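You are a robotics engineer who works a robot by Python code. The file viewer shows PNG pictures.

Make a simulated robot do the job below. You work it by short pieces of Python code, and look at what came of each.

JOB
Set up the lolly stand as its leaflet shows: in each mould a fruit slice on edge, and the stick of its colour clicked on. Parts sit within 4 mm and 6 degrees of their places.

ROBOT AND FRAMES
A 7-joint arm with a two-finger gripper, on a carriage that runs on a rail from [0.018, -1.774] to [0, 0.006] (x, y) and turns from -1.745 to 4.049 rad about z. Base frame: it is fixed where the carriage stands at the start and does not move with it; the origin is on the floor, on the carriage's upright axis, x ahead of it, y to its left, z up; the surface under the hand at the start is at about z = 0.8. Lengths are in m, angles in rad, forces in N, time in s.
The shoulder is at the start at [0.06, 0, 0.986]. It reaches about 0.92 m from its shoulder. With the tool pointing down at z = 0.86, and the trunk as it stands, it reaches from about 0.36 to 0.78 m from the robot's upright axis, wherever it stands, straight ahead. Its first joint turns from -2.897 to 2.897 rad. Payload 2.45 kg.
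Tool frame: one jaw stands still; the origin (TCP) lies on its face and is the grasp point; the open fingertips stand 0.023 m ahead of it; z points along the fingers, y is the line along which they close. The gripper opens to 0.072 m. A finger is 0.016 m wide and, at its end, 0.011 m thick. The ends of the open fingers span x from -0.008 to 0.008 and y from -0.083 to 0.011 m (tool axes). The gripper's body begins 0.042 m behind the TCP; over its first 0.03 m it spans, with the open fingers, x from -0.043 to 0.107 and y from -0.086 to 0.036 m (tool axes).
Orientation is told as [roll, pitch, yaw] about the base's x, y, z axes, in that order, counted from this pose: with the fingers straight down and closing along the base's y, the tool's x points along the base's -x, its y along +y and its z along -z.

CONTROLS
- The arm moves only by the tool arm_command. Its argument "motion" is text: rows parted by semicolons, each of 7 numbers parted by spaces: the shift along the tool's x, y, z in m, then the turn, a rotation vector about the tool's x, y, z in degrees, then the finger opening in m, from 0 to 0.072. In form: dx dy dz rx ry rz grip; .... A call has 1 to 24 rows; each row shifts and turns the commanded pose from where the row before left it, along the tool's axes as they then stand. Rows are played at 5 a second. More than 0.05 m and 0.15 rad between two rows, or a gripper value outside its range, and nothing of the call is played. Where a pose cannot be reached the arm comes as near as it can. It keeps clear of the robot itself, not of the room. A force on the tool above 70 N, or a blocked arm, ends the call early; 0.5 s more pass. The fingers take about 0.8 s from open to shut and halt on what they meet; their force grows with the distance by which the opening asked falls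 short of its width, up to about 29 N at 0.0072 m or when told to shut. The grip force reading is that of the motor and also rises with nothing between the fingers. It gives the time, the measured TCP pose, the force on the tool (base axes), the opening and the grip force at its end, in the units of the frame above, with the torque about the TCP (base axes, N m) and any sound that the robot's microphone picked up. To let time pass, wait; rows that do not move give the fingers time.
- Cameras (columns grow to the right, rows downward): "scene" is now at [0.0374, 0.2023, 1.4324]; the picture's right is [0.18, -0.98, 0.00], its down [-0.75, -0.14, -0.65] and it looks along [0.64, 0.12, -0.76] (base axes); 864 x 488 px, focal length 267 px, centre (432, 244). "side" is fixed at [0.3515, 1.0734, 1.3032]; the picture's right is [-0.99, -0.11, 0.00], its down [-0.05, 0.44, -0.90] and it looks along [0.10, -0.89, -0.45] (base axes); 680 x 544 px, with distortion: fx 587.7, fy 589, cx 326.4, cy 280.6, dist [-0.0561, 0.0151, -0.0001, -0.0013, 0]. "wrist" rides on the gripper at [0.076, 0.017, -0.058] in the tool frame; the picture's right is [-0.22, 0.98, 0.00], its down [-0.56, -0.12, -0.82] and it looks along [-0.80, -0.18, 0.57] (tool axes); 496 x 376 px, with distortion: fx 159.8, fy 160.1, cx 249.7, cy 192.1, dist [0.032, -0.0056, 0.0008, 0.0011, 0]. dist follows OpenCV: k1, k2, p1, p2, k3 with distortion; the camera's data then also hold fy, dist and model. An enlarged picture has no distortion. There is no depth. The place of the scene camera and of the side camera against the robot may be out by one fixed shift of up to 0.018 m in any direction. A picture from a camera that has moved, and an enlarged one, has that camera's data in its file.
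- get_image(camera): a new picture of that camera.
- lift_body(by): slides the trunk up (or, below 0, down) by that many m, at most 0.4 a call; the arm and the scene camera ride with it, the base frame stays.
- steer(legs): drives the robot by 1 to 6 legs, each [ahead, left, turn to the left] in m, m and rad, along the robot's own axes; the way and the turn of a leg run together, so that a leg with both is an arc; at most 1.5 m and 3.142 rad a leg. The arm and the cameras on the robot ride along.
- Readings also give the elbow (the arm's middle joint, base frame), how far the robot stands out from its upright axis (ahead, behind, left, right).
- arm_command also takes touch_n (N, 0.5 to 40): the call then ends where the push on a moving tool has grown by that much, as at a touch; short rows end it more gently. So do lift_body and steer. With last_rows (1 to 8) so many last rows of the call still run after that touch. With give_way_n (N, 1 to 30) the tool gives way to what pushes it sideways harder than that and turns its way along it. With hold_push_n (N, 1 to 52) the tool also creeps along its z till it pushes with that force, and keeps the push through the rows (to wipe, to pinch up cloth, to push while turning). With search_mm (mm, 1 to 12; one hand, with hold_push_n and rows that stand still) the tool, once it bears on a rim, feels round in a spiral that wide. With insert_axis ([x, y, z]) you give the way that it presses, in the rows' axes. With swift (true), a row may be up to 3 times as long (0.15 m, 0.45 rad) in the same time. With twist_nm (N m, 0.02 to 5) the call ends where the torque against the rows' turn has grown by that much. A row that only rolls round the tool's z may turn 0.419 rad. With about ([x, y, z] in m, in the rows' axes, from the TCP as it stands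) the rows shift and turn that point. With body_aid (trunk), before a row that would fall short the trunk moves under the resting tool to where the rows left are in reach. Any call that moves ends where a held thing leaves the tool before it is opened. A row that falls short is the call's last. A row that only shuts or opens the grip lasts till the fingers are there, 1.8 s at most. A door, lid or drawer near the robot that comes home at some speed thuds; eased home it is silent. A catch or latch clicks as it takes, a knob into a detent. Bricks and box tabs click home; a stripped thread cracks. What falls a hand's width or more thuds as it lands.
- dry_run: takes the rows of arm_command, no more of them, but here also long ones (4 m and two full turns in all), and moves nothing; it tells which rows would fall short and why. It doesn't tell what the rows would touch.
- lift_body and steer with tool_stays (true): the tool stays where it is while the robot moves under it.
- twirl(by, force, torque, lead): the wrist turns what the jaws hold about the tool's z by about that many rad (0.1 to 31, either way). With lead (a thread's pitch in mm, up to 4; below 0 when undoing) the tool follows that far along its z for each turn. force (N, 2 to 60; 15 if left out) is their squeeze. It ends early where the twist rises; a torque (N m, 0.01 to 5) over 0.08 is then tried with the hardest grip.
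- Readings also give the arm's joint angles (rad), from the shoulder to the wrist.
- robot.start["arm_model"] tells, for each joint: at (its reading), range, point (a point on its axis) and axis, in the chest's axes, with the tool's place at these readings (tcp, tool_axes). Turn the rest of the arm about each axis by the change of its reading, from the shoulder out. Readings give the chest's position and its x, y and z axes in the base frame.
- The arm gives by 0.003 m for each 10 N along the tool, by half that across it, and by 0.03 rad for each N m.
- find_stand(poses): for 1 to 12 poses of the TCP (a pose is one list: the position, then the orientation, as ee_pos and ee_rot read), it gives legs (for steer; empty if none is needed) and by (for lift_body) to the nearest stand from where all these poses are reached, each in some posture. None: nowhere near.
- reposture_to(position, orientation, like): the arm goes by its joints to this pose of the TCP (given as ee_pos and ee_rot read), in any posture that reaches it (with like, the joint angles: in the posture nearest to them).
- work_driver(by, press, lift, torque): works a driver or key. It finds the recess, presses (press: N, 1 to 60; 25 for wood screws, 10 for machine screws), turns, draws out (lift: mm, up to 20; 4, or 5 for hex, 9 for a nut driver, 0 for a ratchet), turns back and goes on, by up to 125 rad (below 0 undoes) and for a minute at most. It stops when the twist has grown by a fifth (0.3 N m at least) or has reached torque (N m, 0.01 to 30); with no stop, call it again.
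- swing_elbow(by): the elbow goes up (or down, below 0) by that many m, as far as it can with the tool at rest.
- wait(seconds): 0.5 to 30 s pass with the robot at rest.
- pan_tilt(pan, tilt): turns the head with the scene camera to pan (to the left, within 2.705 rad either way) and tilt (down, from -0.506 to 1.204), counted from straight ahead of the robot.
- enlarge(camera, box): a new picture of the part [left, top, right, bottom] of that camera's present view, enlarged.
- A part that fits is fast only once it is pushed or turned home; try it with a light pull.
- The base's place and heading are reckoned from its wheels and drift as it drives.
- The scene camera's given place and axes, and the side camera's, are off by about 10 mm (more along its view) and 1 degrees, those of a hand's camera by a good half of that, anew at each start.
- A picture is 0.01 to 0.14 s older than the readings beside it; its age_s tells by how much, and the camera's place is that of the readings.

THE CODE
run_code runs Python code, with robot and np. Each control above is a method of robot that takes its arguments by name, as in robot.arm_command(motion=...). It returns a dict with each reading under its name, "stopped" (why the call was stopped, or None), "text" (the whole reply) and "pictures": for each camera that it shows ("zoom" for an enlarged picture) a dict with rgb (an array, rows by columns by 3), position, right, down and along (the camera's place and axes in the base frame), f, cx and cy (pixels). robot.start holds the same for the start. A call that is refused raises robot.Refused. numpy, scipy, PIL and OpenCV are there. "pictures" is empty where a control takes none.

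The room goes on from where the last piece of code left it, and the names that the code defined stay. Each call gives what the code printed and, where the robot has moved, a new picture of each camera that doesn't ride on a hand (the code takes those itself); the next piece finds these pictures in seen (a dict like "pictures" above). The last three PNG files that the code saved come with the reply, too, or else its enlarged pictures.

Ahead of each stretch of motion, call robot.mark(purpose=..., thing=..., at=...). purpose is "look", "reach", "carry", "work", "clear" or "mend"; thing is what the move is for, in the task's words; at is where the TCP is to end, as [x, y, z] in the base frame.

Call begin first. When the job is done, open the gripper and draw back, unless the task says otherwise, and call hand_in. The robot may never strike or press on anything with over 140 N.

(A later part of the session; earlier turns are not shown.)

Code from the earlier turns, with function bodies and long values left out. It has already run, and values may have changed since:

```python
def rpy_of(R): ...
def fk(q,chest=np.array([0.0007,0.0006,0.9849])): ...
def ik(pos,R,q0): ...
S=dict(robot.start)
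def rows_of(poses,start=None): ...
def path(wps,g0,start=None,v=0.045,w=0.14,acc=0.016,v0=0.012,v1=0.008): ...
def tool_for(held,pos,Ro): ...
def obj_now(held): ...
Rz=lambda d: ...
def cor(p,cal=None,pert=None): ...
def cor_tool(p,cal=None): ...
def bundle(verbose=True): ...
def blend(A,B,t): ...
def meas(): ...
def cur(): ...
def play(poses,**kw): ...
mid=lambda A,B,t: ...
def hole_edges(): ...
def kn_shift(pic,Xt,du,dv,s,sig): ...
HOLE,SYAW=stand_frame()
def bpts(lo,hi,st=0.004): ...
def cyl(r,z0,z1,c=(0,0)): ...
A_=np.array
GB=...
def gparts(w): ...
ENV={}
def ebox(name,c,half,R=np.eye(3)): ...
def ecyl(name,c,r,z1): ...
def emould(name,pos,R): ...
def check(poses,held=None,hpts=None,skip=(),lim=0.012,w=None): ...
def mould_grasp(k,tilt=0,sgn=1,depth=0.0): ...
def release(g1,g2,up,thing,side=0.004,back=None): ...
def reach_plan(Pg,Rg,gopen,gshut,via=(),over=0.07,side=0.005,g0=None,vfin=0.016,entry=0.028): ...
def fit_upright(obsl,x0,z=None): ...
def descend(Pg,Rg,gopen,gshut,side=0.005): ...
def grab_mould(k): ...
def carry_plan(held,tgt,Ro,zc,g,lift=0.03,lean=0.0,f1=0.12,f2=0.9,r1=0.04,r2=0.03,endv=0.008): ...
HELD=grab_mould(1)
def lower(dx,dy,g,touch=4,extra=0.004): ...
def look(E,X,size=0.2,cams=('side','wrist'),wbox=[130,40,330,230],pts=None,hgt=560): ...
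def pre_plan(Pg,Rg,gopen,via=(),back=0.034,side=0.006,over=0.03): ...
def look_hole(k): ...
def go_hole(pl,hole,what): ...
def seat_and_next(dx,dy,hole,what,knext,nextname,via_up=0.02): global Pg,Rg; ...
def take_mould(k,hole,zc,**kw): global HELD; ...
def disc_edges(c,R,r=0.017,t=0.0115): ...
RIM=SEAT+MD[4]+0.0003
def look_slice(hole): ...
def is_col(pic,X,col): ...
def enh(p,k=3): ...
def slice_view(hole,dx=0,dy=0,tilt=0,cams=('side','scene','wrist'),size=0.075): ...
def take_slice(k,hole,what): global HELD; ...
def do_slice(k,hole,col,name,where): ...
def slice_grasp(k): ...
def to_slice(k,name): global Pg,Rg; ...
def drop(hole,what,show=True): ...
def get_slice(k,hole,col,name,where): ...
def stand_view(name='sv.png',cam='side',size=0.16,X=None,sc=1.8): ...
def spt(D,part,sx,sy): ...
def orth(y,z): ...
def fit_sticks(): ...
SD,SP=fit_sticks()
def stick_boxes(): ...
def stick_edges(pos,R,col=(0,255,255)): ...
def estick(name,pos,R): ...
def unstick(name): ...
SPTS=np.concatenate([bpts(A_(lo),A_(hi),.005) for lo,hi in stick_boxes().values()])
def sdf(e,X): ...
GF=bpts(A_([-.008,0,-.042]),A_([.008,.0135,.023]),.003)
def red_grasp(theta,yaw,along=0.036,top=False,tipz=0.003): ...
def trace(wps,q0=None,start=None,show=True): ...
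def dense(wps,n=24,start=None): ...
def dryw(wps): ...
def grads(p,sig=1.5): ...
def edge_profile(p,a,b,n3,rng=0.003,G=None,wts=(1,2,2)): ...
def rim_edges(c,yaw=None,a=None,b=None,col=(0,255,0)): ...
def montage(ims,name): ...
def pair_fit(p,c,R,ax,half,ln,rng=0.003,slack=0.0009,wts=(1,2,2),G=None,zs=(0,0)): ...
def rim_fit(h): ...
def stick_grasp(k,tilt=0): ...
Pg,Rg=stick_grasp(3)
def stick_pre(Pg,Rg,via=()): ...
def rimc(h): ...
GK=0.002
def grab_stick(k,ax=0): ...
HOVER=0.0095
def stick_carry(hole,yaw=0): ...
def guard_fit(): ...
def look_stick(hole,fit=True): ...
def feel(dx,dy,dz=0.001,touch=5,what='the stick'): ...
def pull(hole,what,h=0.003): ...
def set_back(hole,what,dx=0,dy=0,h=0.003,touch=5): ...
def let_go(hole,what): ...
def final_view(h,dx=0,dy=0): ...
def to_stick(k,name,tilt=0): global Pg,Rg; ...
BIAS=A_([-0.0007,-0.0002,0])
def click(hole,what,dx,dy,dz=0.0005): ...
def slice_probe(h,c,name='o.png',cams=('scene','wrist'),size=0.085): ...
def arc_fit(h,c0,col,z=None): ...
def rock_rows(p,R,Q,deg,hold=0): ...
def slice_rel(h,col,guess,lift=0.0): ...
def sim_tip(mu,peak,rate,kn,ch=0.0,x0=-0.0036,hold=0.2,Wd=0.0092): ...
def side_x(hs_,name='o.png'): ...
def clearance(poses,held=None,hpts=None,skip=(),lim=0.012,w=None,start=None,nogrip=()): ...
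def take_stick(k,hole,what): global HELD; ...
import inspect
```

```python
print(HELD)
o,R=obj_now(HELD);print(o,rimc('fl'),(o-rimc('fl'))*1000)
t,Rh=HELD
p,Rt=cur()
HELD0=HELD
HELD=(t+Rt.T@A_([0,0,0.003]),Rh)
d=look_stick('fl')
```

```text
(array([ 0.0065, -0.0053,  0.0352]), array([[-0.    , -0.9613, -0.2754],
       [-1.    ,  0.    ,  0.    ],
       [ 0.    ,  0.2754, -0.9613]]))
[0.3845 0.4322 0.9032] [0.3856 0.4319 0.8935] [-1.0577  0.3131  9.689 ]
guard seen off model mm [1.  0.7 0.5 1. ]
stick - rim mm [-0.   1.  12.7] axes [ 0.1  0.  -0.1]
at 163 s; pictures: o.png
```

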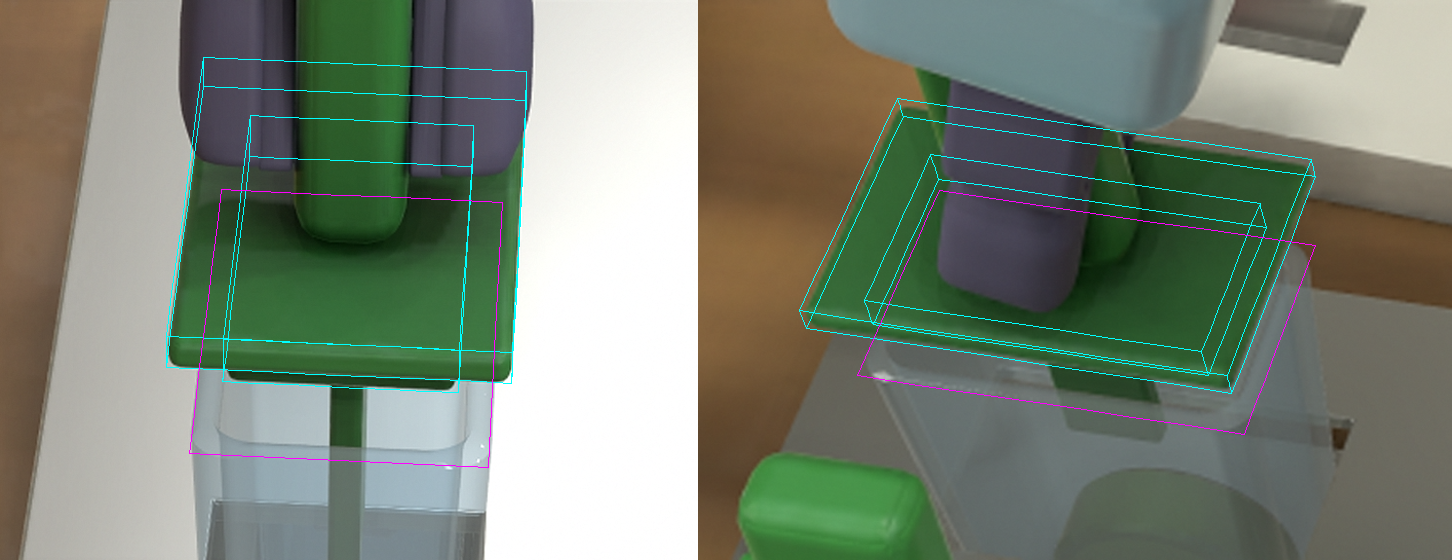

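```python
HELD=(HELD[0]+cur()[1].T@A_([0.001,0.0007,0]),HELD[1])
click('fl','the second green stick',0.0,-0.001,0.0003)
```

```text
t 165.3 pos [0.3788 0.4281 0.929 ] rpy [  0.1 -16.1  90.2] F [-0.5, 0.6, 0.2] T [-0.01, 0.01, 0.02] w 0.0106 ff 26.4 stopped stopped in row 8: the force on the tool changed by as much as was asked; the commanded pose now lies on the row's line, as far along as the tool got | joints allow a turn about the tool's z of: [5.934, -2.793] heard: snap stopped in row 8: the force on the tool changed by as much as was asked; the commanded pose now lies on the row's line, as far along as the tool got
  rows 8 err mm [0.  0.1 5.7] cam-ee [ 1.  -0.7 -1.1] deg [ 0.03  0.09 -0.22] q [-0.356, 0.661, 0.735, 1.834, -0.644, 0.693, -0.466] chest z 0.9853
guard above rim mm 2.7
t 166.0 pos [0.3794 0.4277 0.9309] rpy [  0.1 -16.1  90.2] F [-1.0, 1.0, 0.4] T [0.03, 0.0, -0.01] w 0.0106 ff 26.8 stopped None | joints allow a turn about the tool's z of: [5.934, -2.793]
  rows 2 err mm [ 0.1 -0.5 -0.1] cam-ee [ 0.1 -1.   0.9] deg [ 0.03 -0.05  0.02] q [-0.351, 0.658, 0.74, 1.834, -0.642, 0.698, -0.471] chest z 0.9854
at 166 s; pictures: scene, side, pull.png
```

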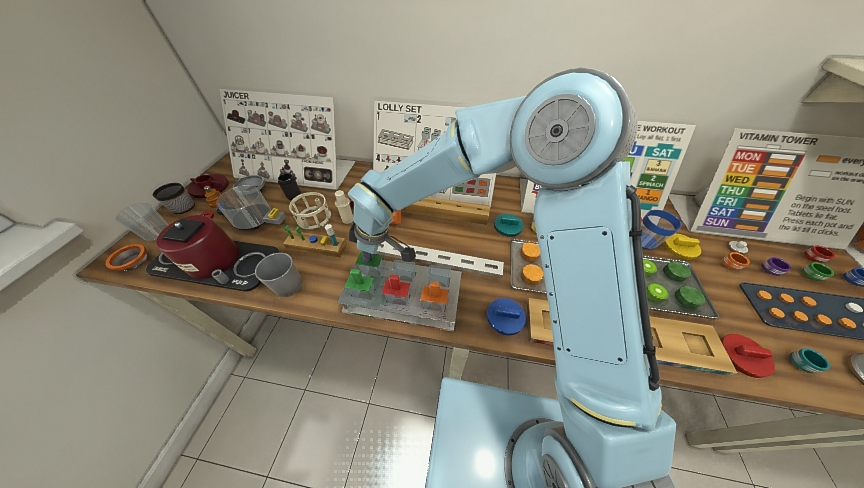

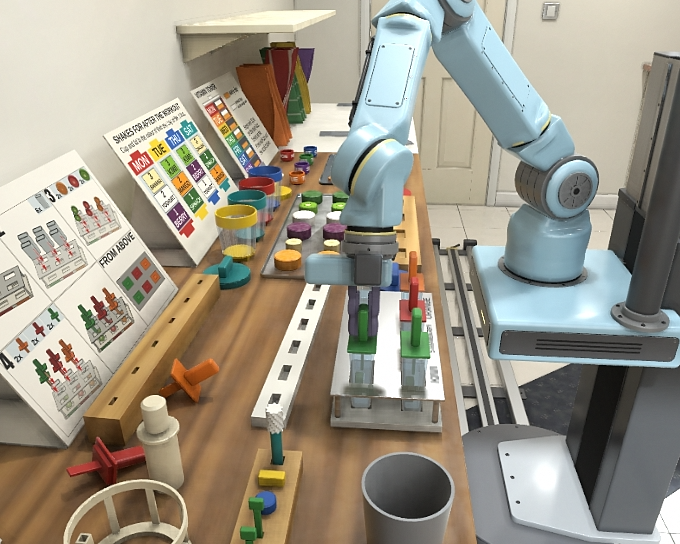

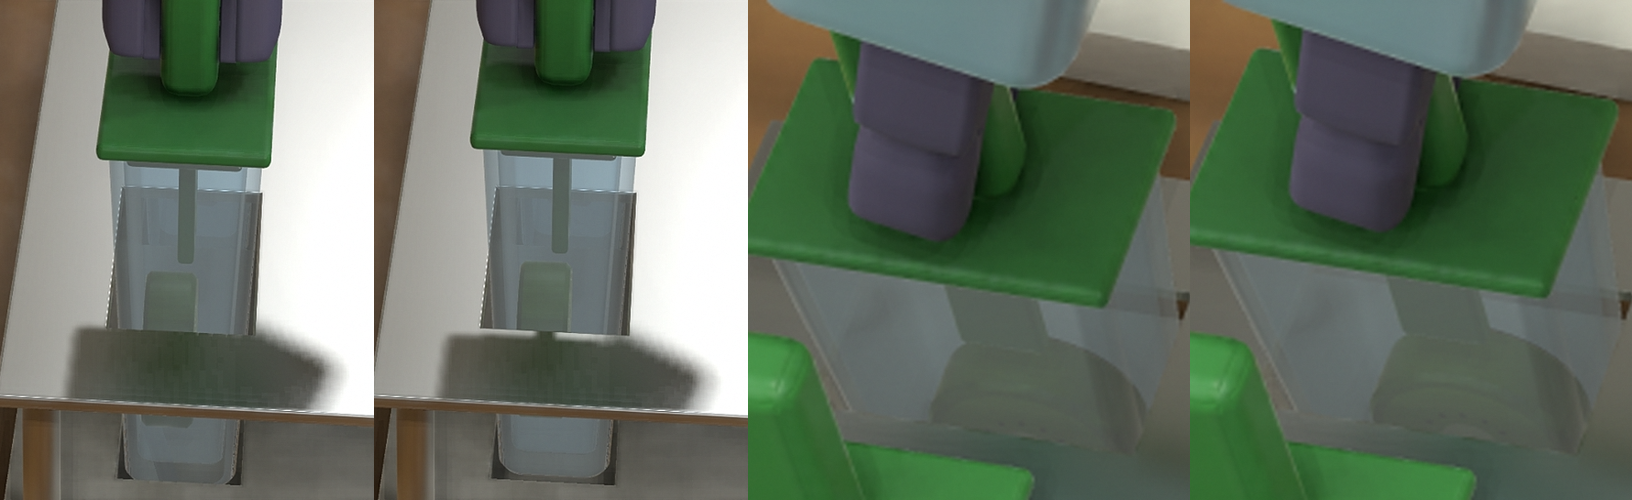

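```python
o,c=slice_rel('fl','green',(0.003,0),0.004)
print(obj_now(HELD)[0]-rimc('fl'))
```

```text
guard seen off model mm [ 0.5 -1.5  0.3  0.9]
guard - hole [-0.4 -2.  46.6] slice - hole [  1.6  -1.8 -20.4] slice - guard [  2.    0.2 -67.1]
[ 0.     -0.0002  0.0053]
at 166 s; pictures: o.png
```

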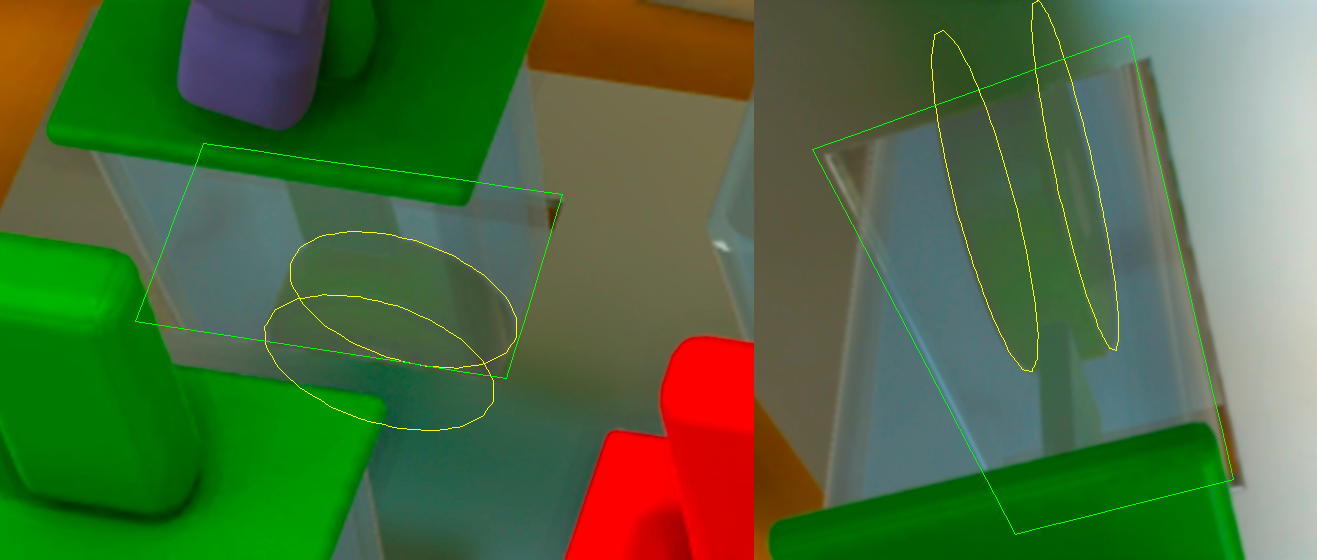

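```python
set_back('fl','the second green stick',0.0,0.0006)
```

```text
t 167.4 pos [0.3809 0.4279 0.9294] rpy [  0.2 -16.   90.2] F [-1.0, 0.9, -0.3] T [0.0, -0.02, 0.02] w 0.0106 ff 26.1 stopped stopped in row 5: the force on the tool changed by as much as was asked; the commanded pose now lies on the row's line, as far along as the tool got | joints allow a turn about the tool's z of: [5.934, -2.793] stopped in row 5: the force on the tool changed by as much as was asked; the commanded pose now lies on the row's line, as far along as the tool got
  rows 5 err mm [ 1.6 -0.2  4.1] cam-ee [ 0.2 -0.  -0.9] deg [-0.04  0.04  0.03] q [-0.356, 0.663, 0.735, 1.833, -0.644, 0.695, -0.468] chest z 0.9854
guard above rim mm 2.9
at 167 s; pictures: scene, side
```

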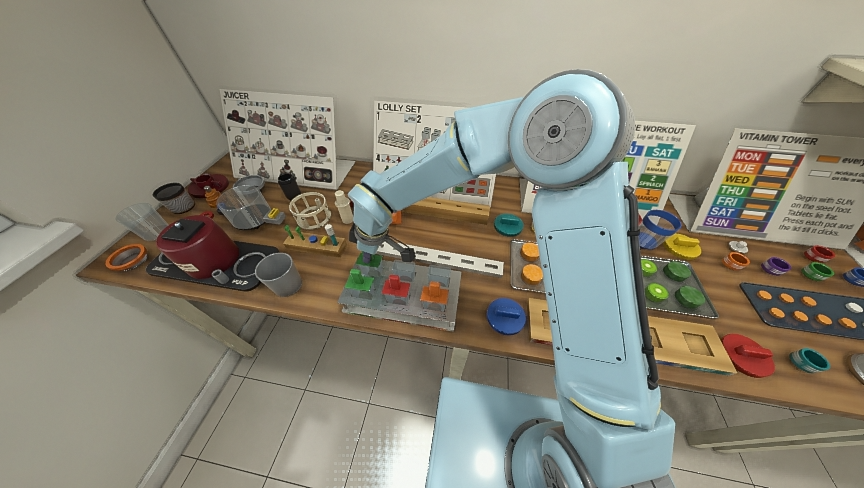

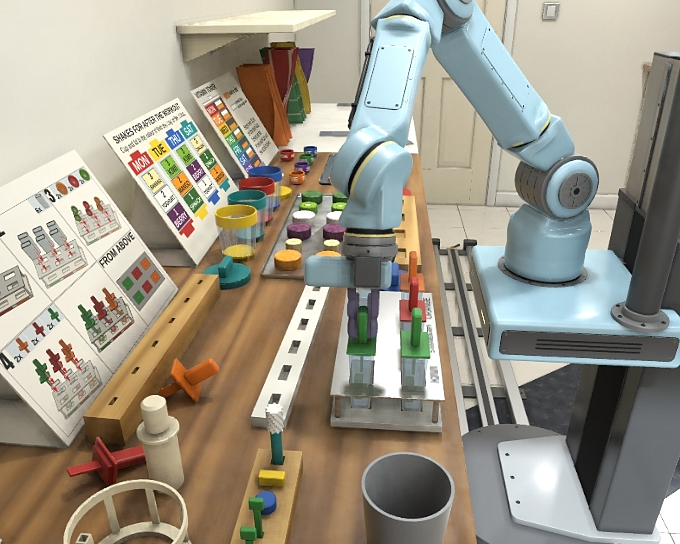

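```python
E=stick_edges(rimc('fl'),Rz(SYAW)) if stick_edges.__code__.co_argcount>=2 else None
E2=stick_edges(rimc('nl'),Rz(SYAW))
look(E+E2,(rimc('fl')+rimc('nl'))/2-[0,0,0.02],0.17,('side','scene'))
print(cur()[0])
```

```text
[0.381  0.4279 0.929 ]
at 167 s; pictures: o.png
```

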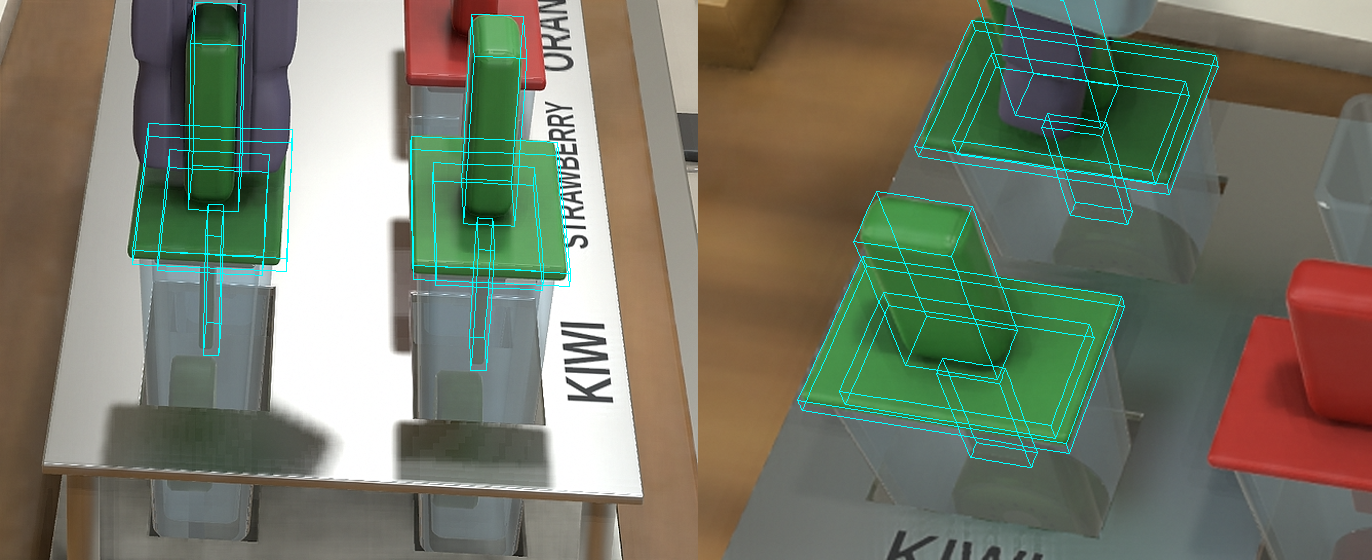

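```python
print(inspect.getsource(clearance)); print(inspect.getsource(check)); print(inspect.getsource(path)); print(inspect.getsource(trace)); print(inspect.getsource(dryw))
print(type(ENV), list(ENV.keys()) if isinstance(ENV,dict) else [e[0] for e in ENV])
print(SP['O'],SP['R'])
look(stick_edges(*SP['O'])+stick_edges(*SP['R']),(SP['O'][0]+SP['R'][0])/2,0.24,('side','scene'))
```

```text
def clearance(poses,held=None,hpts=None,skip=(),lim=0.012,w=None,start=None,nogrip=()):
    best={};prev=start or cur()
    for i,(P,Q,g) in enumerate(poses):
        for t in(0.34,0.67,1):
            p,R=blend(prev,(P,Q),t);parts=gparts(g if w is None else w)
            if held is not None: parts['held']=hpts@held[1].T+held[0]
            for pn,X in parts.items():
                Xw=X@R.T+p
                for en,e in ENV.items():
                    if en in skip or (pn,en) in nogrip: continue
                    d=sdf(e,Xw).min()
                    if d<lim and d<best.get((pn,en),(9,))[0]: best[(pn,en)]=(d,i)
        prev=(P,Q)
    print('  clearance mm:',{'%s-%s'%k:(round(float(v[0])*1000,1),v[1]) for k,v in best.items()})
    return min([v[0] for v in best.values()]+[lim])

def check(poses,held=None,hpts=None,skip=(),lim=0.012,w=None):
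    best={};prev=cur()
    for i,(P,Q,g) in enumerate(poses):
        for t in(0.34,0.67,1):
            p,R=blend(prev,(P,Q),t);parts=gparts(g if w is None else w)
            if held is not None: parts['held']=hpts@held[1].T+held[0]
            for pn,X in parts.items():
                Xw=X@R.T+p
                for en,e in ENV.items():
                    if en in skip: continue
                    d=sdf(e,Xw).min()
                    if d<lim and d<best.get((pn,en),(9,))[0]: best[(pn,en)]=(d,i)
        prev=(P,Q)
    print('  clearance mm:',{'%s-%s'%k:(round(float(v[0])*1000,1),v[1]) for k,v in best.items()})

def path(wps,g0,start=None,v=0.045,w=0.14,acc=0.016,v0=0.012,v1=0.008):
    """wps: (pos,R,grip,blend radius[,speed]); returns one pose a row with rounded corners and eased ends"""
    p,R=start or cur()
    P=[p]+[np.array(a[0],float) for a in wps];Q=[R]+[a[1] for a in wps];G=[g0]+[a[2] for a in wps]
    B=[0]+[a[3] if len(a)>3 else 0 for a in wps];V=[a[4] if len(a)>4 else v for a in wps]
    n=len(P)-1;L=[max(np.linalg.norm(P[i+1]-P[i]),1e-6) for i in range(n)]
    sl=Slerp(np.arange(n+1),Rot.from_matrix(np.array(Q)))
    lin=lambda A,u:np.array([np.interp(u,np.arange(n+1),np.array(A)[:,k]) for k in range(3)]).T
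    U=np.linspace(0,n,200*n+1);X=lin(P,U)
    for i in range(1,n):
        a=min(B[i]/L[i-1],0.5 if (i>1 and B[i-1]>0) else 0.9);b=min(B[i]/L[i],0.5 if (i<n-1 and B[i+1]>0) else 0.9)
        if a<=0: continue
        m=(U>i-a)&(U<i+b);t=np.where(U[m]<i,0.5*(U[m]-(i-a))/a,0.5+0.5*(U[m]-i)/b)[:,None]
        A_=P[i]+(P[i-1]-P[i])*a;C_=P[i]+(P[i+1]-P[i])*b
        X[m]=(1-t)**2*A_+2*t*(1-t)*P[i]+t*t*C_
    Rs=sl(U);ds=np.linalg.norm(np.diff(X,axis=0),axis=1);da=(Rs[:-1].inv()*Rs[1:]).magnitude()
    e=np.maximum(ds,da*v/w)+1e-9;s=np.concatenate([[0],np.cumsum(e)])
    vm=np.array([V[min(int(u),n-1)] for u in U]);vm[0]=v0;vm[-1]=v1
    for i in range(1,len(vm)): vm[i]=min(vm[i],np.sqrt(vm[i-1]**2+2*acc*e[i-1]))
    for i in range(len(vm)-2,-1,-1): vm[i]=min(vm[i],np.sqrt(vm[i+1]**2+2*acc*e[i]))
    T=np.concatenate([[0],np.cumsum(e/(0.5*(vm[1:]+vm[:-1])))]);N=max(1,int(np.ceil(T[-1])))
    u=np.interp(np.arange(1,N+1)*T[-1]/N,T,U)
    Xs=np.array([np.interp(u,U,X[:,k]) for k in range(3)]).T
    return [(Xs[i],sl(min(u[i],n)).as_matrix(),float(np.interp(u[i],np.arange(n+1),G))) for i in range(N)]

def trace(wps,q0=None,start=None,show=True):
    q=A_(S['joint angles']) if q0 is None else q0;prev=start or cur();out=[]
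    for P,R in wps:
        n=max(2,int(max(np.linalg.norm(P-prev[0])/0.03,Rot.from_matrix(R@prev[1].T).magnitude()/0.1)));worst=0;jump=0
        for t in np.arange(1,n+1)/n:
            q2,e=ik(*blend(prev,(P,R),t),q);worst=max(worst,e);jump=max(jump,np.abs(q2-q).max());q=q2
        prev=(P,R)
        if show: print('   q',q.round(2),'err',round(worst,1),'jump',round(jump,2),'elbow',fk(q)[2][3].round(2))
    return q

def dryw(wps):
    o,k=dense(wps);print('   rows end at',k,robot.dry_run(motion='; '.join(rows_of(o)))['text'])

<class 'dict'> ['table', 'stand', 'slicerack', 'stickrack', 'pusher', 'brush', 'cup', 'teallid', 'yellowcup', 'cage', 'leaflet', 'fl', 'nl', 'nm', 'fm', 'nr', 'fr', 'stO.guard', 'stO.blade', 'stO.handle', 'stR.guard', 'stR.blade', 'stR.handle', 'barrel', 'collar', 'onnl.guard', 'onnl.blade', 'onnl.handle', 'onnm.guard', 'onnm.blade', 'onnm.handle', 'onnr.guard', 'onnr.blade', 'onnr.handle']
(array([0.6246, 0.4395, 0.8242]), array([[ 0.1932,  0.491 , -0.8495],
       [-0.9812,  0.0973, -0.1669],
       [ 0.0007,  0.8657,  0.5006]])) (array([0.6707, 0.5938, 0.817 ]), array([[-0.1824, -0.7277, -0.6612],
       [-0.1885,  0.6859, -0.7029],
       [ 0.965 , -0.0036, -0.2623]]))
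at 167 s; pictures: o.png
```

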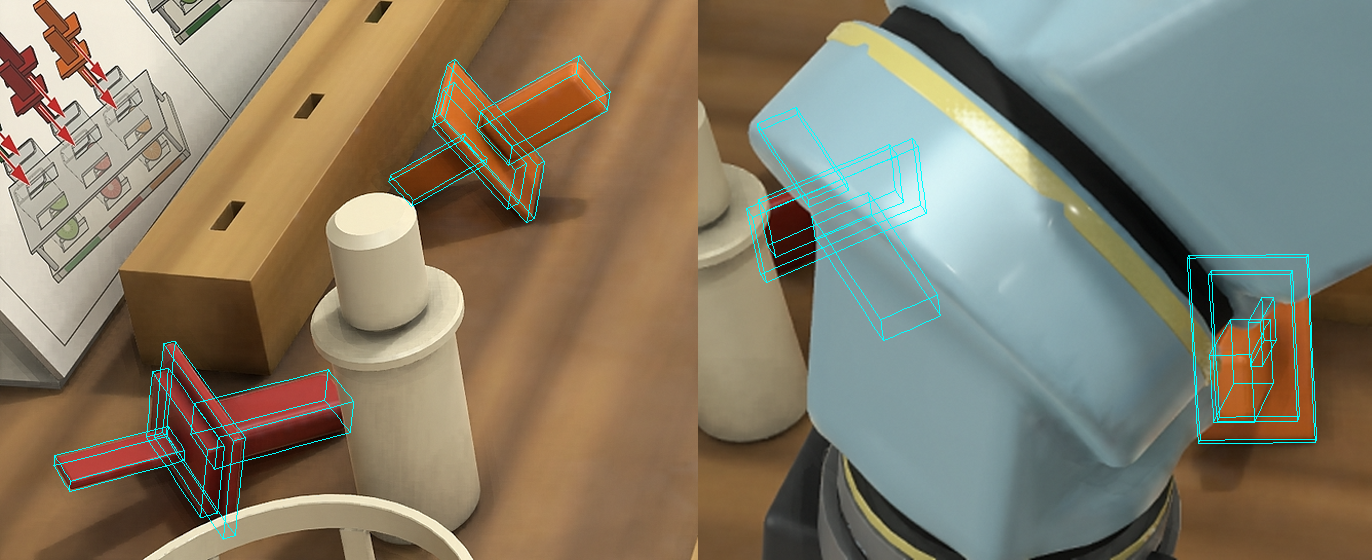

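```python
for k,v in GB.items(): print(k,v.min(0).round(3),v.max(0).round(3))
print(GF.min(0),GF.max(0))
estick('onfl',rimc('fl'),Rz(SYAW))
def arm_clear(poses,q0=None,start=None,lim=0.04,r=0.05):
    q=A_(S['joint angles']) if q0 is None else q0;best={};prev=start or cur();worst=0;jump=0;Q=[]
    for i,(P,R,g) in enumerate(poses):
        q2,e=ik(P,R,q);worst=max(worst,e);jump=max(jump,np.abs(q2-q).max());q=q2;Q.append(q)
        pts=fk(q)[2];t=np.linspace(0,1,12)[:,None]
        for nm,X,rr in(('wrist',pts[6]+(pts[5]-pts[6])*t,0.047),('j6',pts[5][None],0.065),('fore',pts[5]+(pts[4]-pts[5])*t,0.055)):
            for en,e_ in ENV.items():
                d=sdf(e_,X).min()-rr
                if d<lim and d<best.get((nm,en),(9,))[0]: best[(nm,en)]=(d,i)
    print('  arm mm:',{'%s-%s'%k:(round(float(v[0])*1000),v[1]) for k,v in best.items()},'ik err',round(worst,1),'jump',round(jump,2),'q end',q.round(2));return q
def orange_grasp(lean,al=0.031):
    o,Rs=SP['O'];y=Rs[:,0].copy();zz=-Rs[:,2]
    # camera on top: x has an upward part
    x=np.cross(y,zz)
    if x[2]<0: y=-y;x=-x
    z=zz*np.cos(np.radians(lean))-x*np.sin(np.radians(lean));R=np.stack([np.cross(y,z),y,z],1)
    c=o+Rs[:,2]*(al-0.015)     # pad centre on the handle's axis
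    return c-z*0.015+y*0.006,R
for lean in(16,20,24):
    Pg,Rg=orange_grasp(lean,0.036);print(lean,Pg,rpy_of(Rg))
    clearance([(Pg,Rg,.026)],start=(Pg-Rg[:,2]*0.04,Rg),lim=0.015)
    arm_clear([(Pg,Rg,.026)])
    H=(Rg.T@(SP['O'][0]-Pg),Rg.T@SP['O'][1]);print(H[0])
    for yaw in(0,180):
        Pt,Rt=tool_for(H,rimc('fr'),Rz(SYAW+yaw));print('   ',yaw,Pt,rpy_of(Rt))
        if abs(rpy_of(Rt)[2]-90)<20: clearance([(Pt,Rt,.011)],start=(Pt+[0,0,.05],Rt),lim=0.03)
```

```text
body [-0.022 -0.082 -0.078] [ 0.022  0.032 -0.042]
motor [-0.043 -0.02  -0.09 ] [-0.02   0.02  -0.046]
flange [-0.037 -0.037 -0.125] [ 0.037  0.037 -0.075]
wrist [-0.055 -0.055 -0.24 ] [ 0.055  0.055 -0.13 ]
cam [ 0.061 -0.001 -0.087] [ 0.11   0.038 -0.044]
[-0.008  0.    -0.042] [0.008  0.0135 0.023 ]
16 [0.5977 0.4281 0.8455] [ 0.001   0.7673 -2.9464]
  clearance mm: {'fixed-stO.handle': (-0.0, 0), 'moving-stO.handle': (14.0, 0), 'fixed-stO.guard': (7.3, 0), 'moving-stO.guard': (7.5, 0)}
  arm mm: {'j6-onfl.handle': (26, 0), 'fore-onfl.handle': (36, 0)} ik err 0.0 jump 1.12 q end [-0.7   0.91  0.12  1.55 -1.76  0.54 -1.28]
[ 0.0058 -0.006   0.0352]
    0 [0.3935 0.2617 0.9289] [ 0.     -0.2793 -1.5606]
    180 [0.3816 0.2533 0.9289] [-0.     -0.2793  1.581 ]
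20 [0.5984 0.4283 0.8462] [ 0.0009  0.6975 -2.9465]
  clearance mm: {'fixed-stO.handle': (-0.0, 0), 'moving-stO.handle': (14.0, 0), 'fixed-stO.guard': (6.9, 0), 'moving-stO.guard': (7.2, 0)}
  arm mm: {'j6-onfl.handle': (38, 0)} ik err 0.0 jump 1.03 q end [-0.65  0.92  0.18  1.51 -1.58  0.55 -1.49]
[ 0.0072 -0.006   0.0347]
    0 [0.3935 0.2627 0.9286] [ 0.     -0.3491 -1.5606]
    180 [0.3816 0.2523 0.9286] [-0.     -0.3491  1.581 ]
24 [0.5992 0.4284 0.8469] [ 0.0009  0.6277 -2.9466]
  clearance mm: {'fixed-stO.handle': (-0.0, 0), 'moving-stO.handle': (14.0, 0), 'fixed-stO.guard': (6.6, 0), 'moving-stO.guard': (6.9, 0)}
  arm mm: {} ik err 0.0 jump 1.23 q end [-0.59  0.93  0.27  1.47 -1.45  0.61 -1.7 ]
[ 0.0085 -0.006   0.0342]
    0 [0.3935 0.2636 0.9282] [-0.     -0.4189 -1.5606]
    180 [0.3816 0.2513 0.9282] [-0.     -0.4189  1.581 ]
at 167 s; pictures: none, as the robot has not moved
```

```python
Pg,Rg=orange_grasp(20,0.036)
p,R=cur();pe=p+R[:,1]*0.004-R[:,2]*0.05
pre=Pg-Rg[:,2]*0.045+Rg[:,1]*0.006
plr=path([(A_([0.46,0.42,0.985]),mid(R,Rg,.5),.026,0.05),(pre-Rg[:,2]*0.03,Rg,.026,0.02),(pre,Rg,.026)],0.022,start=(pe,R),v1=0.012)
print(len(plr));clearance(plr,start=(pe,R),lim=0.025);q=arm_clear(plr,start=(pe,R))
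H=(Rg.T@(SP['O'][0]-Pg),Rg.T@SP['O'][1])
Pt,Rt=tool_for(H,rimc('fr')+BIAS+[0,0,HOVER],Rz(SYAW+180));print(Pt,np.degrees(rpy_of(Rt)))
top=Pt+[0,0,0.0403+0.016-HOVER]
plc=path([(Pg+[-0.006,0,0.03],Rg,GK,0.012,0.03),(A_([0.54,0.38,0.965]),mid(Rg,Rt,.35),GK,0.05),(top,Rt,GK,0.014),(Pt,Rt,GK,0,0.022)],GK,start=(Pg,Rg))
print(len(plc));clearance(plc+[(Pt-[0,0,.01],Rt,GK)],H,SPTS,start=(Pg,Rg),w=.011,lim=0.025,skip=('stO.guard','stO.blade','stO.handle'));q=arm_clear(plc,ik(Pg,Rg,q)[0])
print(robot.dry_run(motion='; '.join(rows_of([(pe,R,.022)]+plr[1::2]+[(Pg,Rg,.022)]+plc[2::3]+[plc[-1]])))['text'])
```

```text
17
  clearance mm: {'fixed-onfl.handle': (12.0, 0), 'moving-onfl.handle': (15.3, 0), 'fixed-stO.handle': (9.1, 16), 'moving-stO.handle': (10.5, 16)}
  arm mm: {'j6-onfl.handle': (39, 16)} ik err 0.0 jump 0.14 q end [-0.51  0.84  0.43  1.63 -1.75  0.73 -1.5 ]
[0.3809 0.2521 0.9381] [ -0.     -20.      90.5864]
19
  clearance mm: {'held-table': (4.3, 0), 'held-stickrack': (6.3, 0), 'held-fr': (-15.4, 17), 'held-stand': (0.7, 19), 'fixed-fr': (10.5, 19), 'moving-fr': (10.5, 19)}
  arm mm: {} ik err 0.0 jump 0.12 q end [ 0.21  0.47  0.93  2.24 -0.34  0.47 -0.88]
every row is in reach
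at 167 s; pictures: scene, side
```

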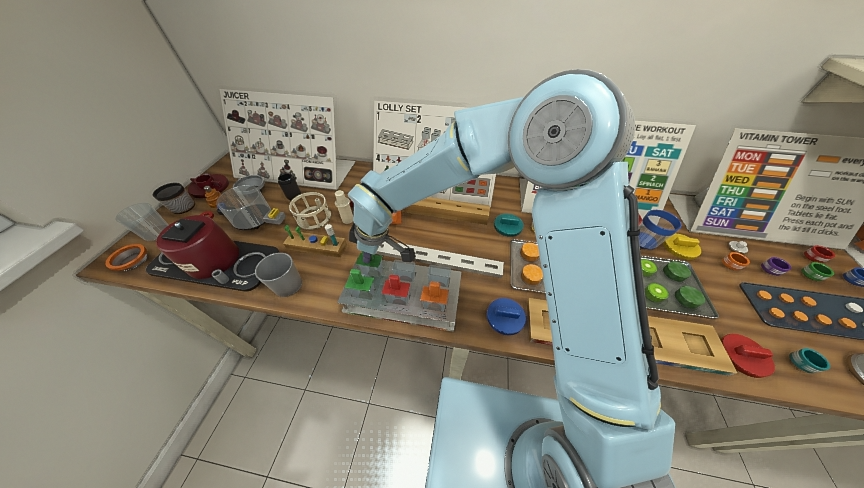

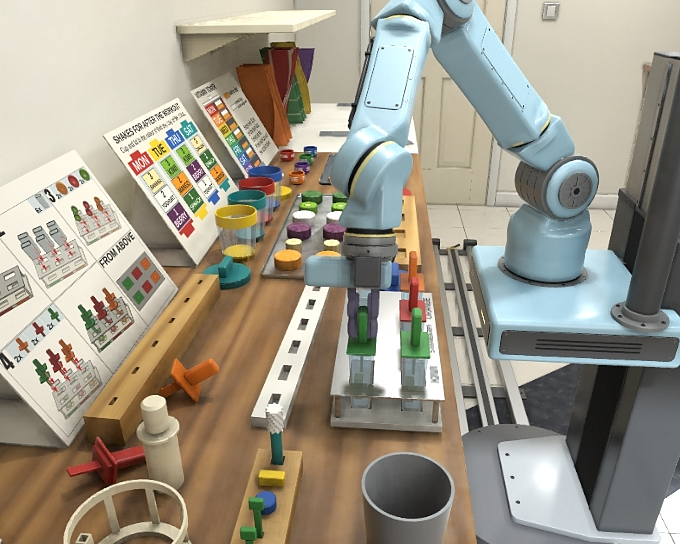

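```python
let_go('fl','the second green stick')
p,R=cur()
plr=path([(A_([0.46,0.42,0.985]),mid(R,Rg,.5),.026,0.05),(pre-Rg[:,2]*0.03,Rg,.026,0.02),(pre,Rg,.026)],0.022,v1=0.012)
assert clearance(plr,lim=0.02)>0.007
robot.mark(purpose='reach',thing='the second orange stick',at=Pg.tolist())
play(plr)
look(stick_edges(*SP['O']),SP['O'][0],0.13,('side','wrist'))
```

```text
t 169.2 pos [0.3769 0.4112 0.9756] rpy [  0.1 -16.   90.5] F [0.1, 0.0, -0.4] T [0.01, 0.01, 0.02] w 0.0222 ff 0.0 stopped None | joints allow a turn about the tool's z of: [5.934, -2.793]
  rows 5 err mm [-0.1 -2.5 -0.7] cam-ee [0.4 0.7 1.4] deg [-0.04 -0.04  0.19] q [-0.276, 0.574, 0.812, 1.834, -0.593, 0.798, -0.56] chest z 0.9854
  clearance mm: {'fixed-onfl.handle': (12.0, 0), 'moving-onfl.handle': (15.3, 0), 'fixed-stO.handle': (9.1, 16), 'moving-stO.handle': (10.5, 16)}
t 173.0 pos [0.5689 0.4186 0.8784] rpy [   0.2   39.8 -168.7] F [1.6, -0.2, 0.1] T [0.01, 0.0, -0.03] w 0.026 ff 0.1 stopped None | joints allow a turn about the tool's z of: [5.236, -1.396]
  rows 17 err mm [-1.9  1.3 -1.5] cam-ee [ 0.8 -0.9  1.6] deg [-0.12  0.09  0.01] q [-0.515, 0.85, 0.426, 1.621, -1.74, 0.733, -1.51] chest z 0.9858
at 173 s; pictures: scene, side, o.png
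```

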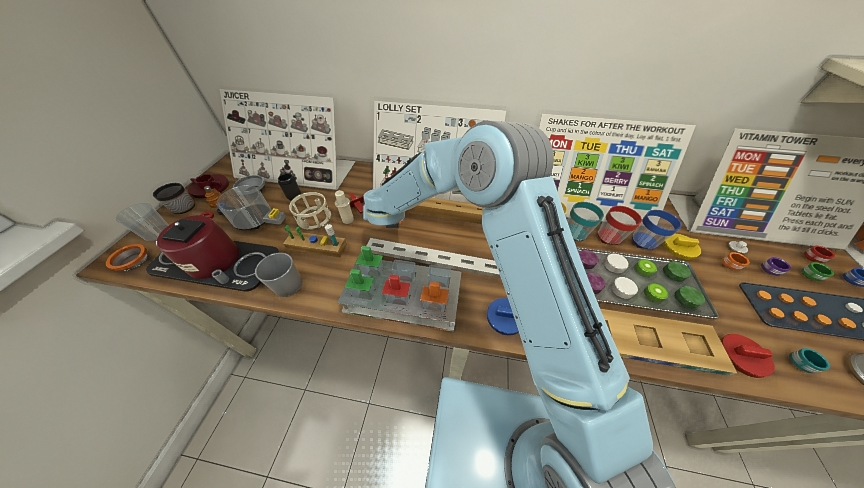

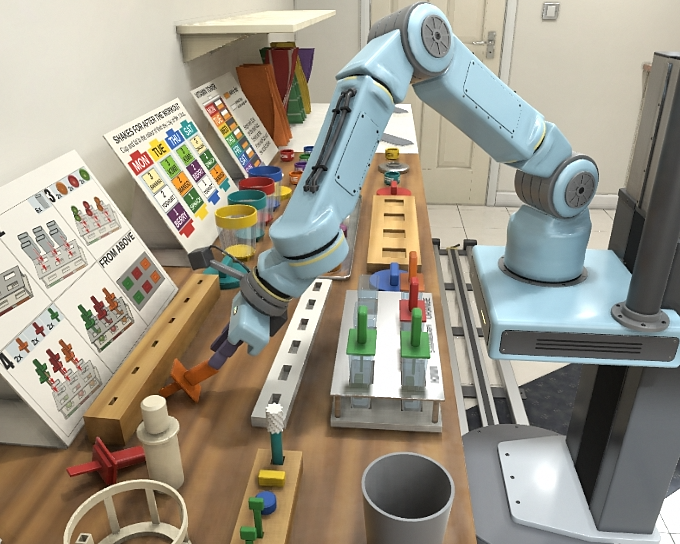

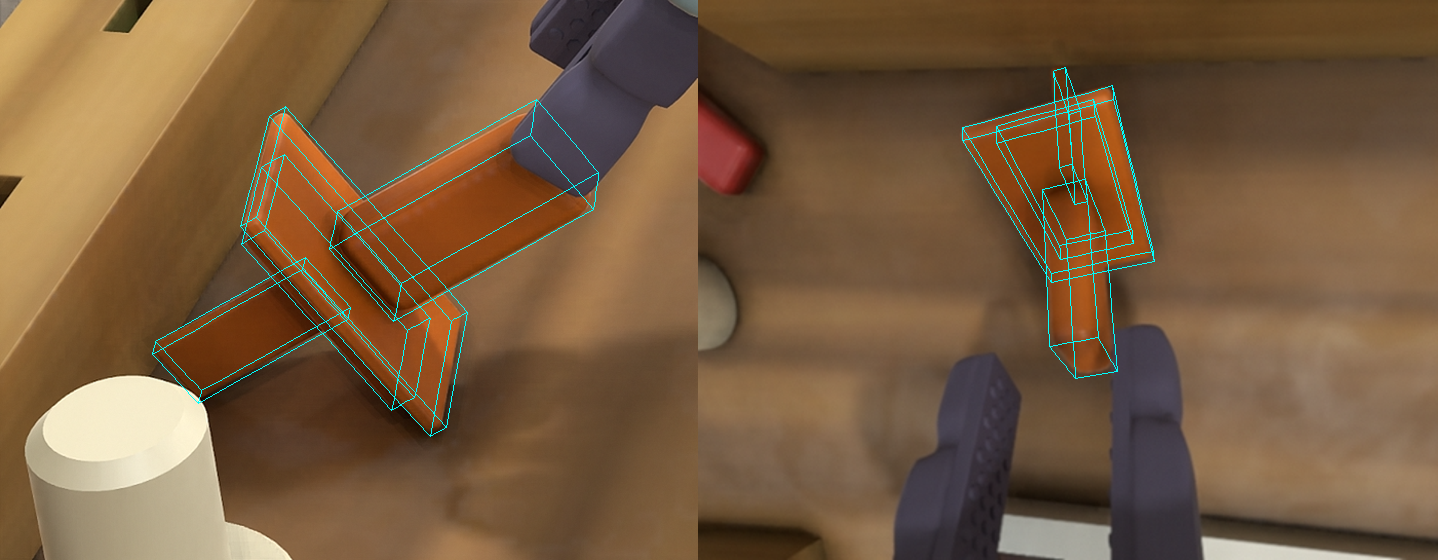

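```python
robot.mark(purpose='reach',thing='the second orange stick',at=Pg.tolist())
play(descend(Pg,Rg,.026,GK))
print(S['width'],S['finger_force'])
HELD=grab_stick('O');print(HELD)
look(stick_edges(*obj_now(HELD)),SP['O'][0],0.13,('side','wrist'))
```

```text
t 174.5 pos [0.5998 0.4276 0.8479] rpy [   0.3   40.  -168.9] F [0.2, 0.6, 0.5] T [0.03, 0.02, 0.0] w 0.0108 ff 26.8 stopped None | joints allow a turn about the tool's z of: [5.236, -1.396]
  rows 5 err mm [ 0.5 -0.4  1.5] cam-ee [-1.6 -0.2 -0.4] deg [-0.11 -0.06 -0.11] q [-0.522, 0.949, 0.401, 1.506, -1.745, 0.71, -1.536] chest z 0.9857
0.0108 26.8
(array([ 0.0065, -0.0054,  0.0352]), array([[ 0.    ,  0.9398, -0.3417],
       [ 1.    ,  0.    ,  0.    ],
       [ 0.    , -0.3417, -0.9398]]))
at 175 s; pictures: scene, side, o.png
```

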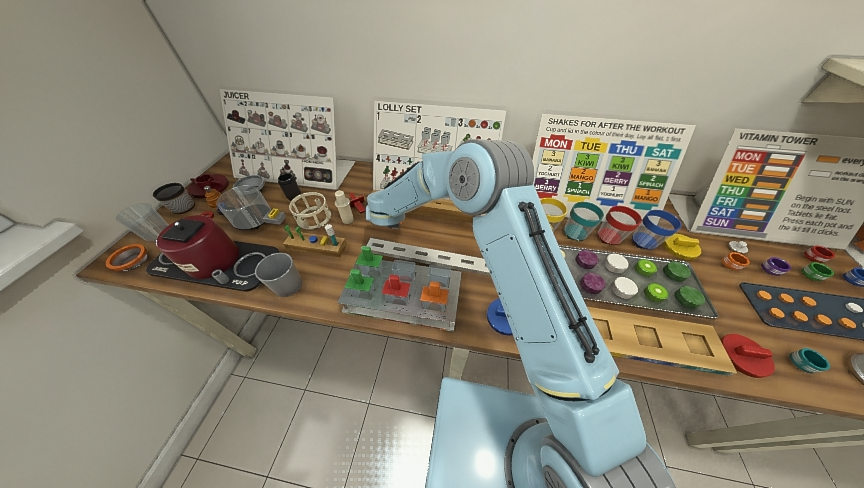

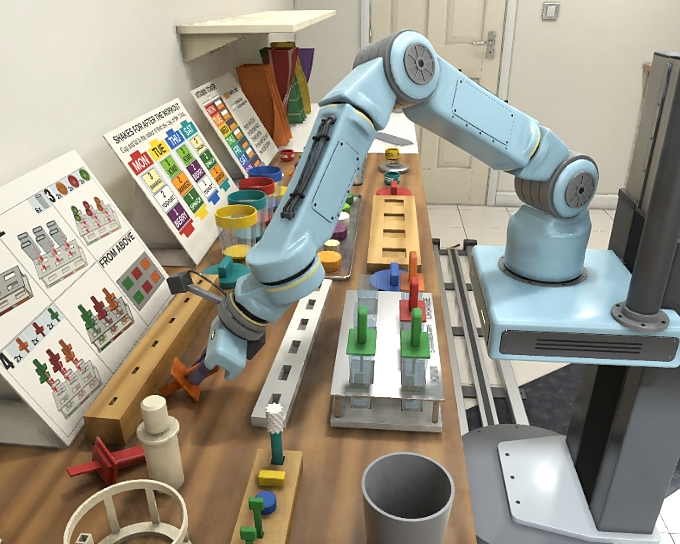

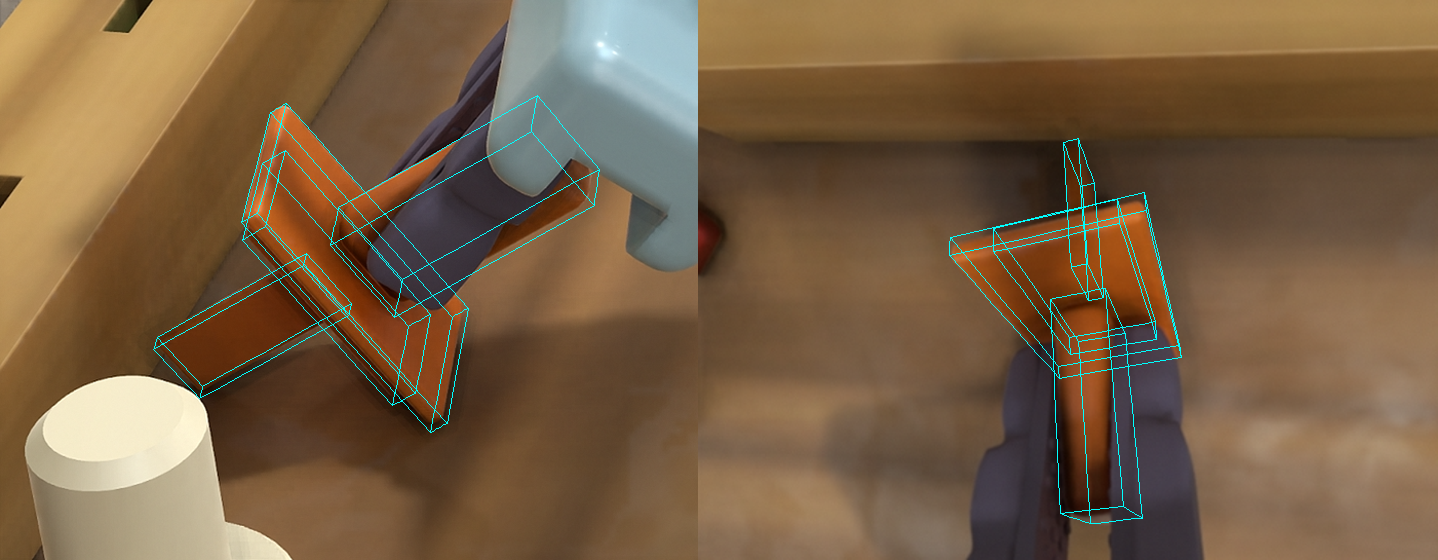

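```python
p,R=cur()
Pt,Rt=tool_for(HELD,rimc('fr')+BIAS+[0,0,HOVER],Rz(SYAW+180));print(Pt,np.degrees(rpy_of(Rt)))
top=Pt+[0,0,0.0403+0.016-HOVER]
plc=path([(p+[-0.014,-0.002,0.03],R,GK,0.012,0.03),(A_([0.53,0.375,0.972]),mid(R,Rt,.35),GK,0.05),(top,Rt,GK,0.014),(Pt,Rt,GK,0,0.022)],GK)
c=clearance(plc,HELD,SPTS,w=.011,lim=0.02,nogrip=(('held','fr'),('held','stand'),('held','table')))
clearance(plc[:-3],HELD,SPTS,w=.011,lim=0.02)
assert c>0.005
t=robot.dry_run(motion='; '.join(rows_of(plc)))['text'];assert 'every row is in reach' in t,t
robot.mark(purpose='carry',thing='the second orange stick',at=(Pt-[0,0,HOVER]).tolist());play(plc)
d=look_stick('fr')
```

```text
[0.3815 0.2514 0.9383] [  0.     -19.9792  90.5864]
  clearance mm: {'held-stickrack': (7.5, 0)}
  clearance mm: {'held-table': (3.8, 0), 'held-stickrack': (7.5, 0), 'held-fr': (14.5, 15)}
t 178.7 pos [0.3838 0.2528 0.9357] rpy [  0.2 -20.2  90.8] F [-0.4, -0.6, 0.0] T [-0.02, 0.03, -0.01] w 0.0108 ff 25.9 stopped None | joints allow a turn about the tool's z of: [6.283, -2.793]
  rows 19 err mm [ 2.8  1.3 -2.3] cam-ee [ 0.9 -0.2  0.5] deg [0.15 0.13 0.25] q [0.201, 0.475, 0.913, 2.234, -0.328, 0.468, -0.902] chest z 0.9855
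guard seen off model mm [-0.7  0.6  0.5  0.7]
stick - rim mm [2.6 0.6 7.2] axes [  -0.2    0.2 -179.8]
at 179 s; pictures: scene, side, o.png
```

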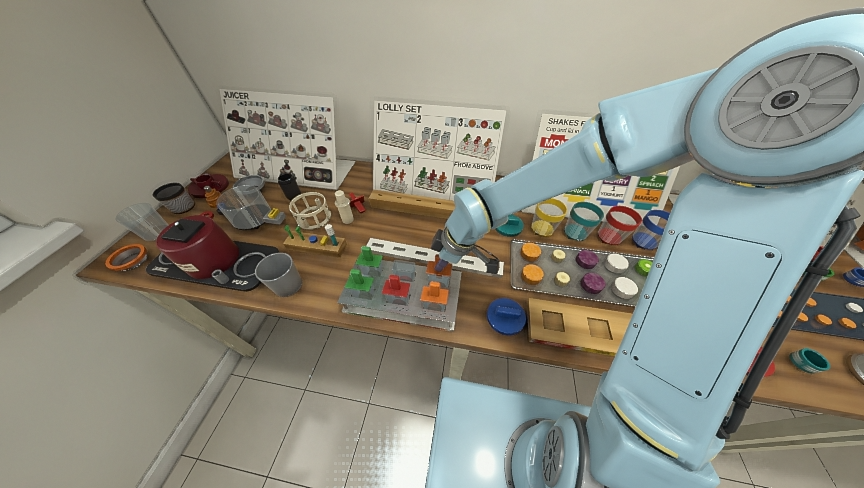

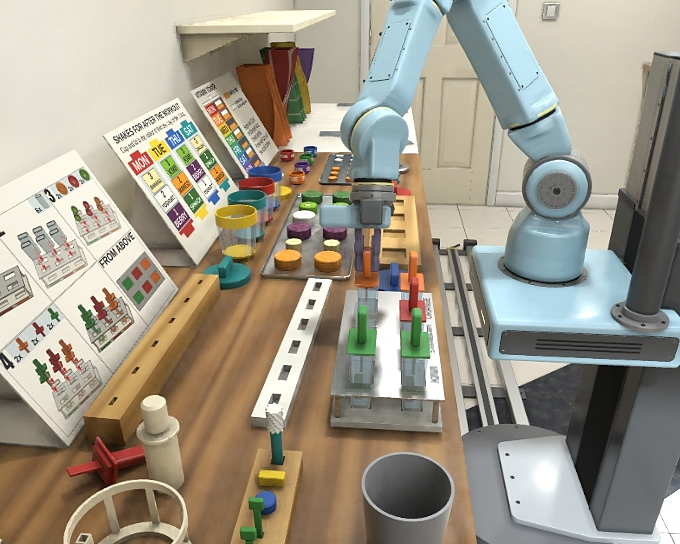

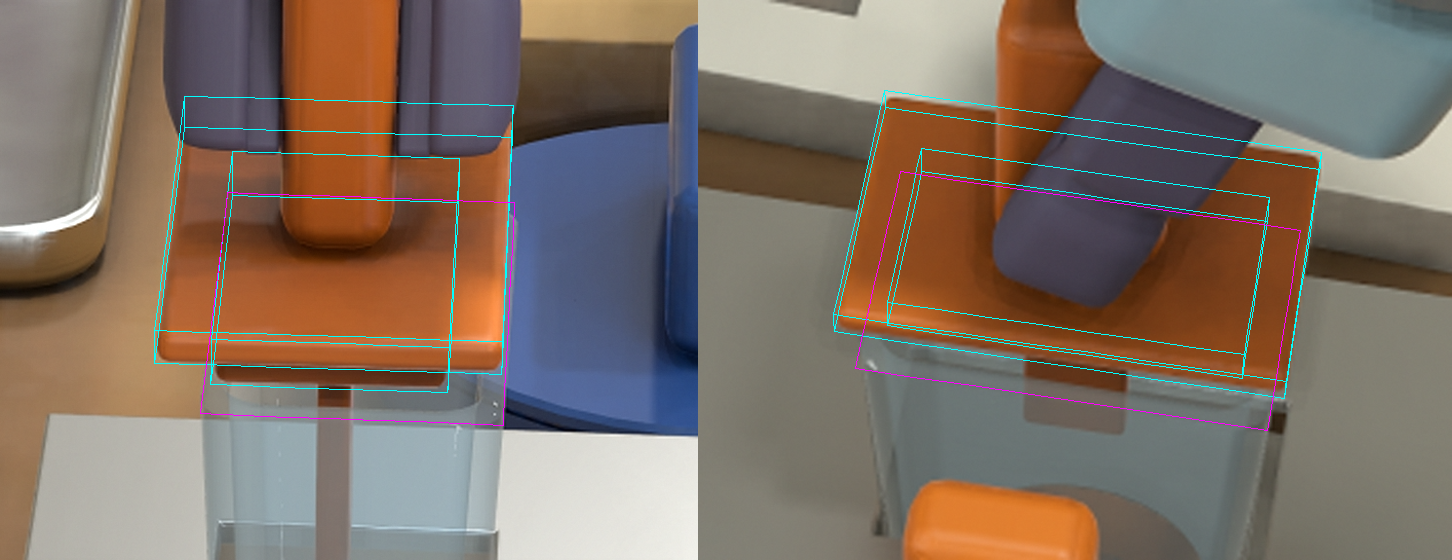

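```python
def feel(dx,dy,dz=0.001,touch=5,what='the stick'):
    p,R=cur();o,_=obj_now(HELD);tot=o[2]+dz-RIM
    d0=max(0.0,min(0.002,tot-0.0078));ds=np.arange(d0+0.0015,tot+0.0045,0.002)
    robot.mark(purpose='work',thing='click %s onto its mould'%what,at=(p+[dx,dy,-tot]).tolist())
    r=play([(p+[dx,dy,-d0],R,GK)]+[(p+[dx,dy,-d],R,GK) for d in ds],touch_n=touch)
    print('guard above rim mm',round((obj_now(HELD)[0][2]+dz-RIM)*1000,1));return r
click('fr','the second orange stick',-0.0024,-0.0004,0.0003)
```

```text
t 180.6 pos [0.3807 0.2521 0.9286] rpy [  0.  -20.   90.9] F [0.2, 0.1, 0.7] T [0.02, -0.03, 0.01] w 0.0108 ff 26.6 stopped stopped in row 7: the force on the tool changed by as much as was asked; the commanded pose now lies on the row's line, as far along as the tool got | joints allow a turn about the tool's z of: [6.283, -2.793] heard: snap stopped in row 7: the force on the tool changed by as much as was asked; the commanded pose now lies on the row's line, as far along as the tool got
  rows 7 err mm [-1.9 -0.7  4.6] cam-ee [-1.5 -1.1  0.9] deg [-0.14 -0.12  0.04] q [0.185, 0.478, 0.895, 2.25, -0.332, 0.44, -0.887] chest z 0.9855
guard above rim mm 0.6
t 181.2 pos [0.3806 0.2517 0.9321] rpy [  0.1 -20.   90.9] F [0.5, 0.2, -0.5] T [-0.01, -0.03, -0.01] w 0.0108 ff 26.2 stopped None | joints allow a turn about the tool's z of: [6.283, -2.793]
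  rows 2 err mm [0.7 0.  0.4] cam-ee [ 0.1 -0.3  0.8] deg [0.   0.1  0.05] q [0.192, 0.476, 0.904, 2.248, -0.328, 0.449, -0.892] chest z 0.9855
at 181 s; pictures: scene, side, pull.png
```

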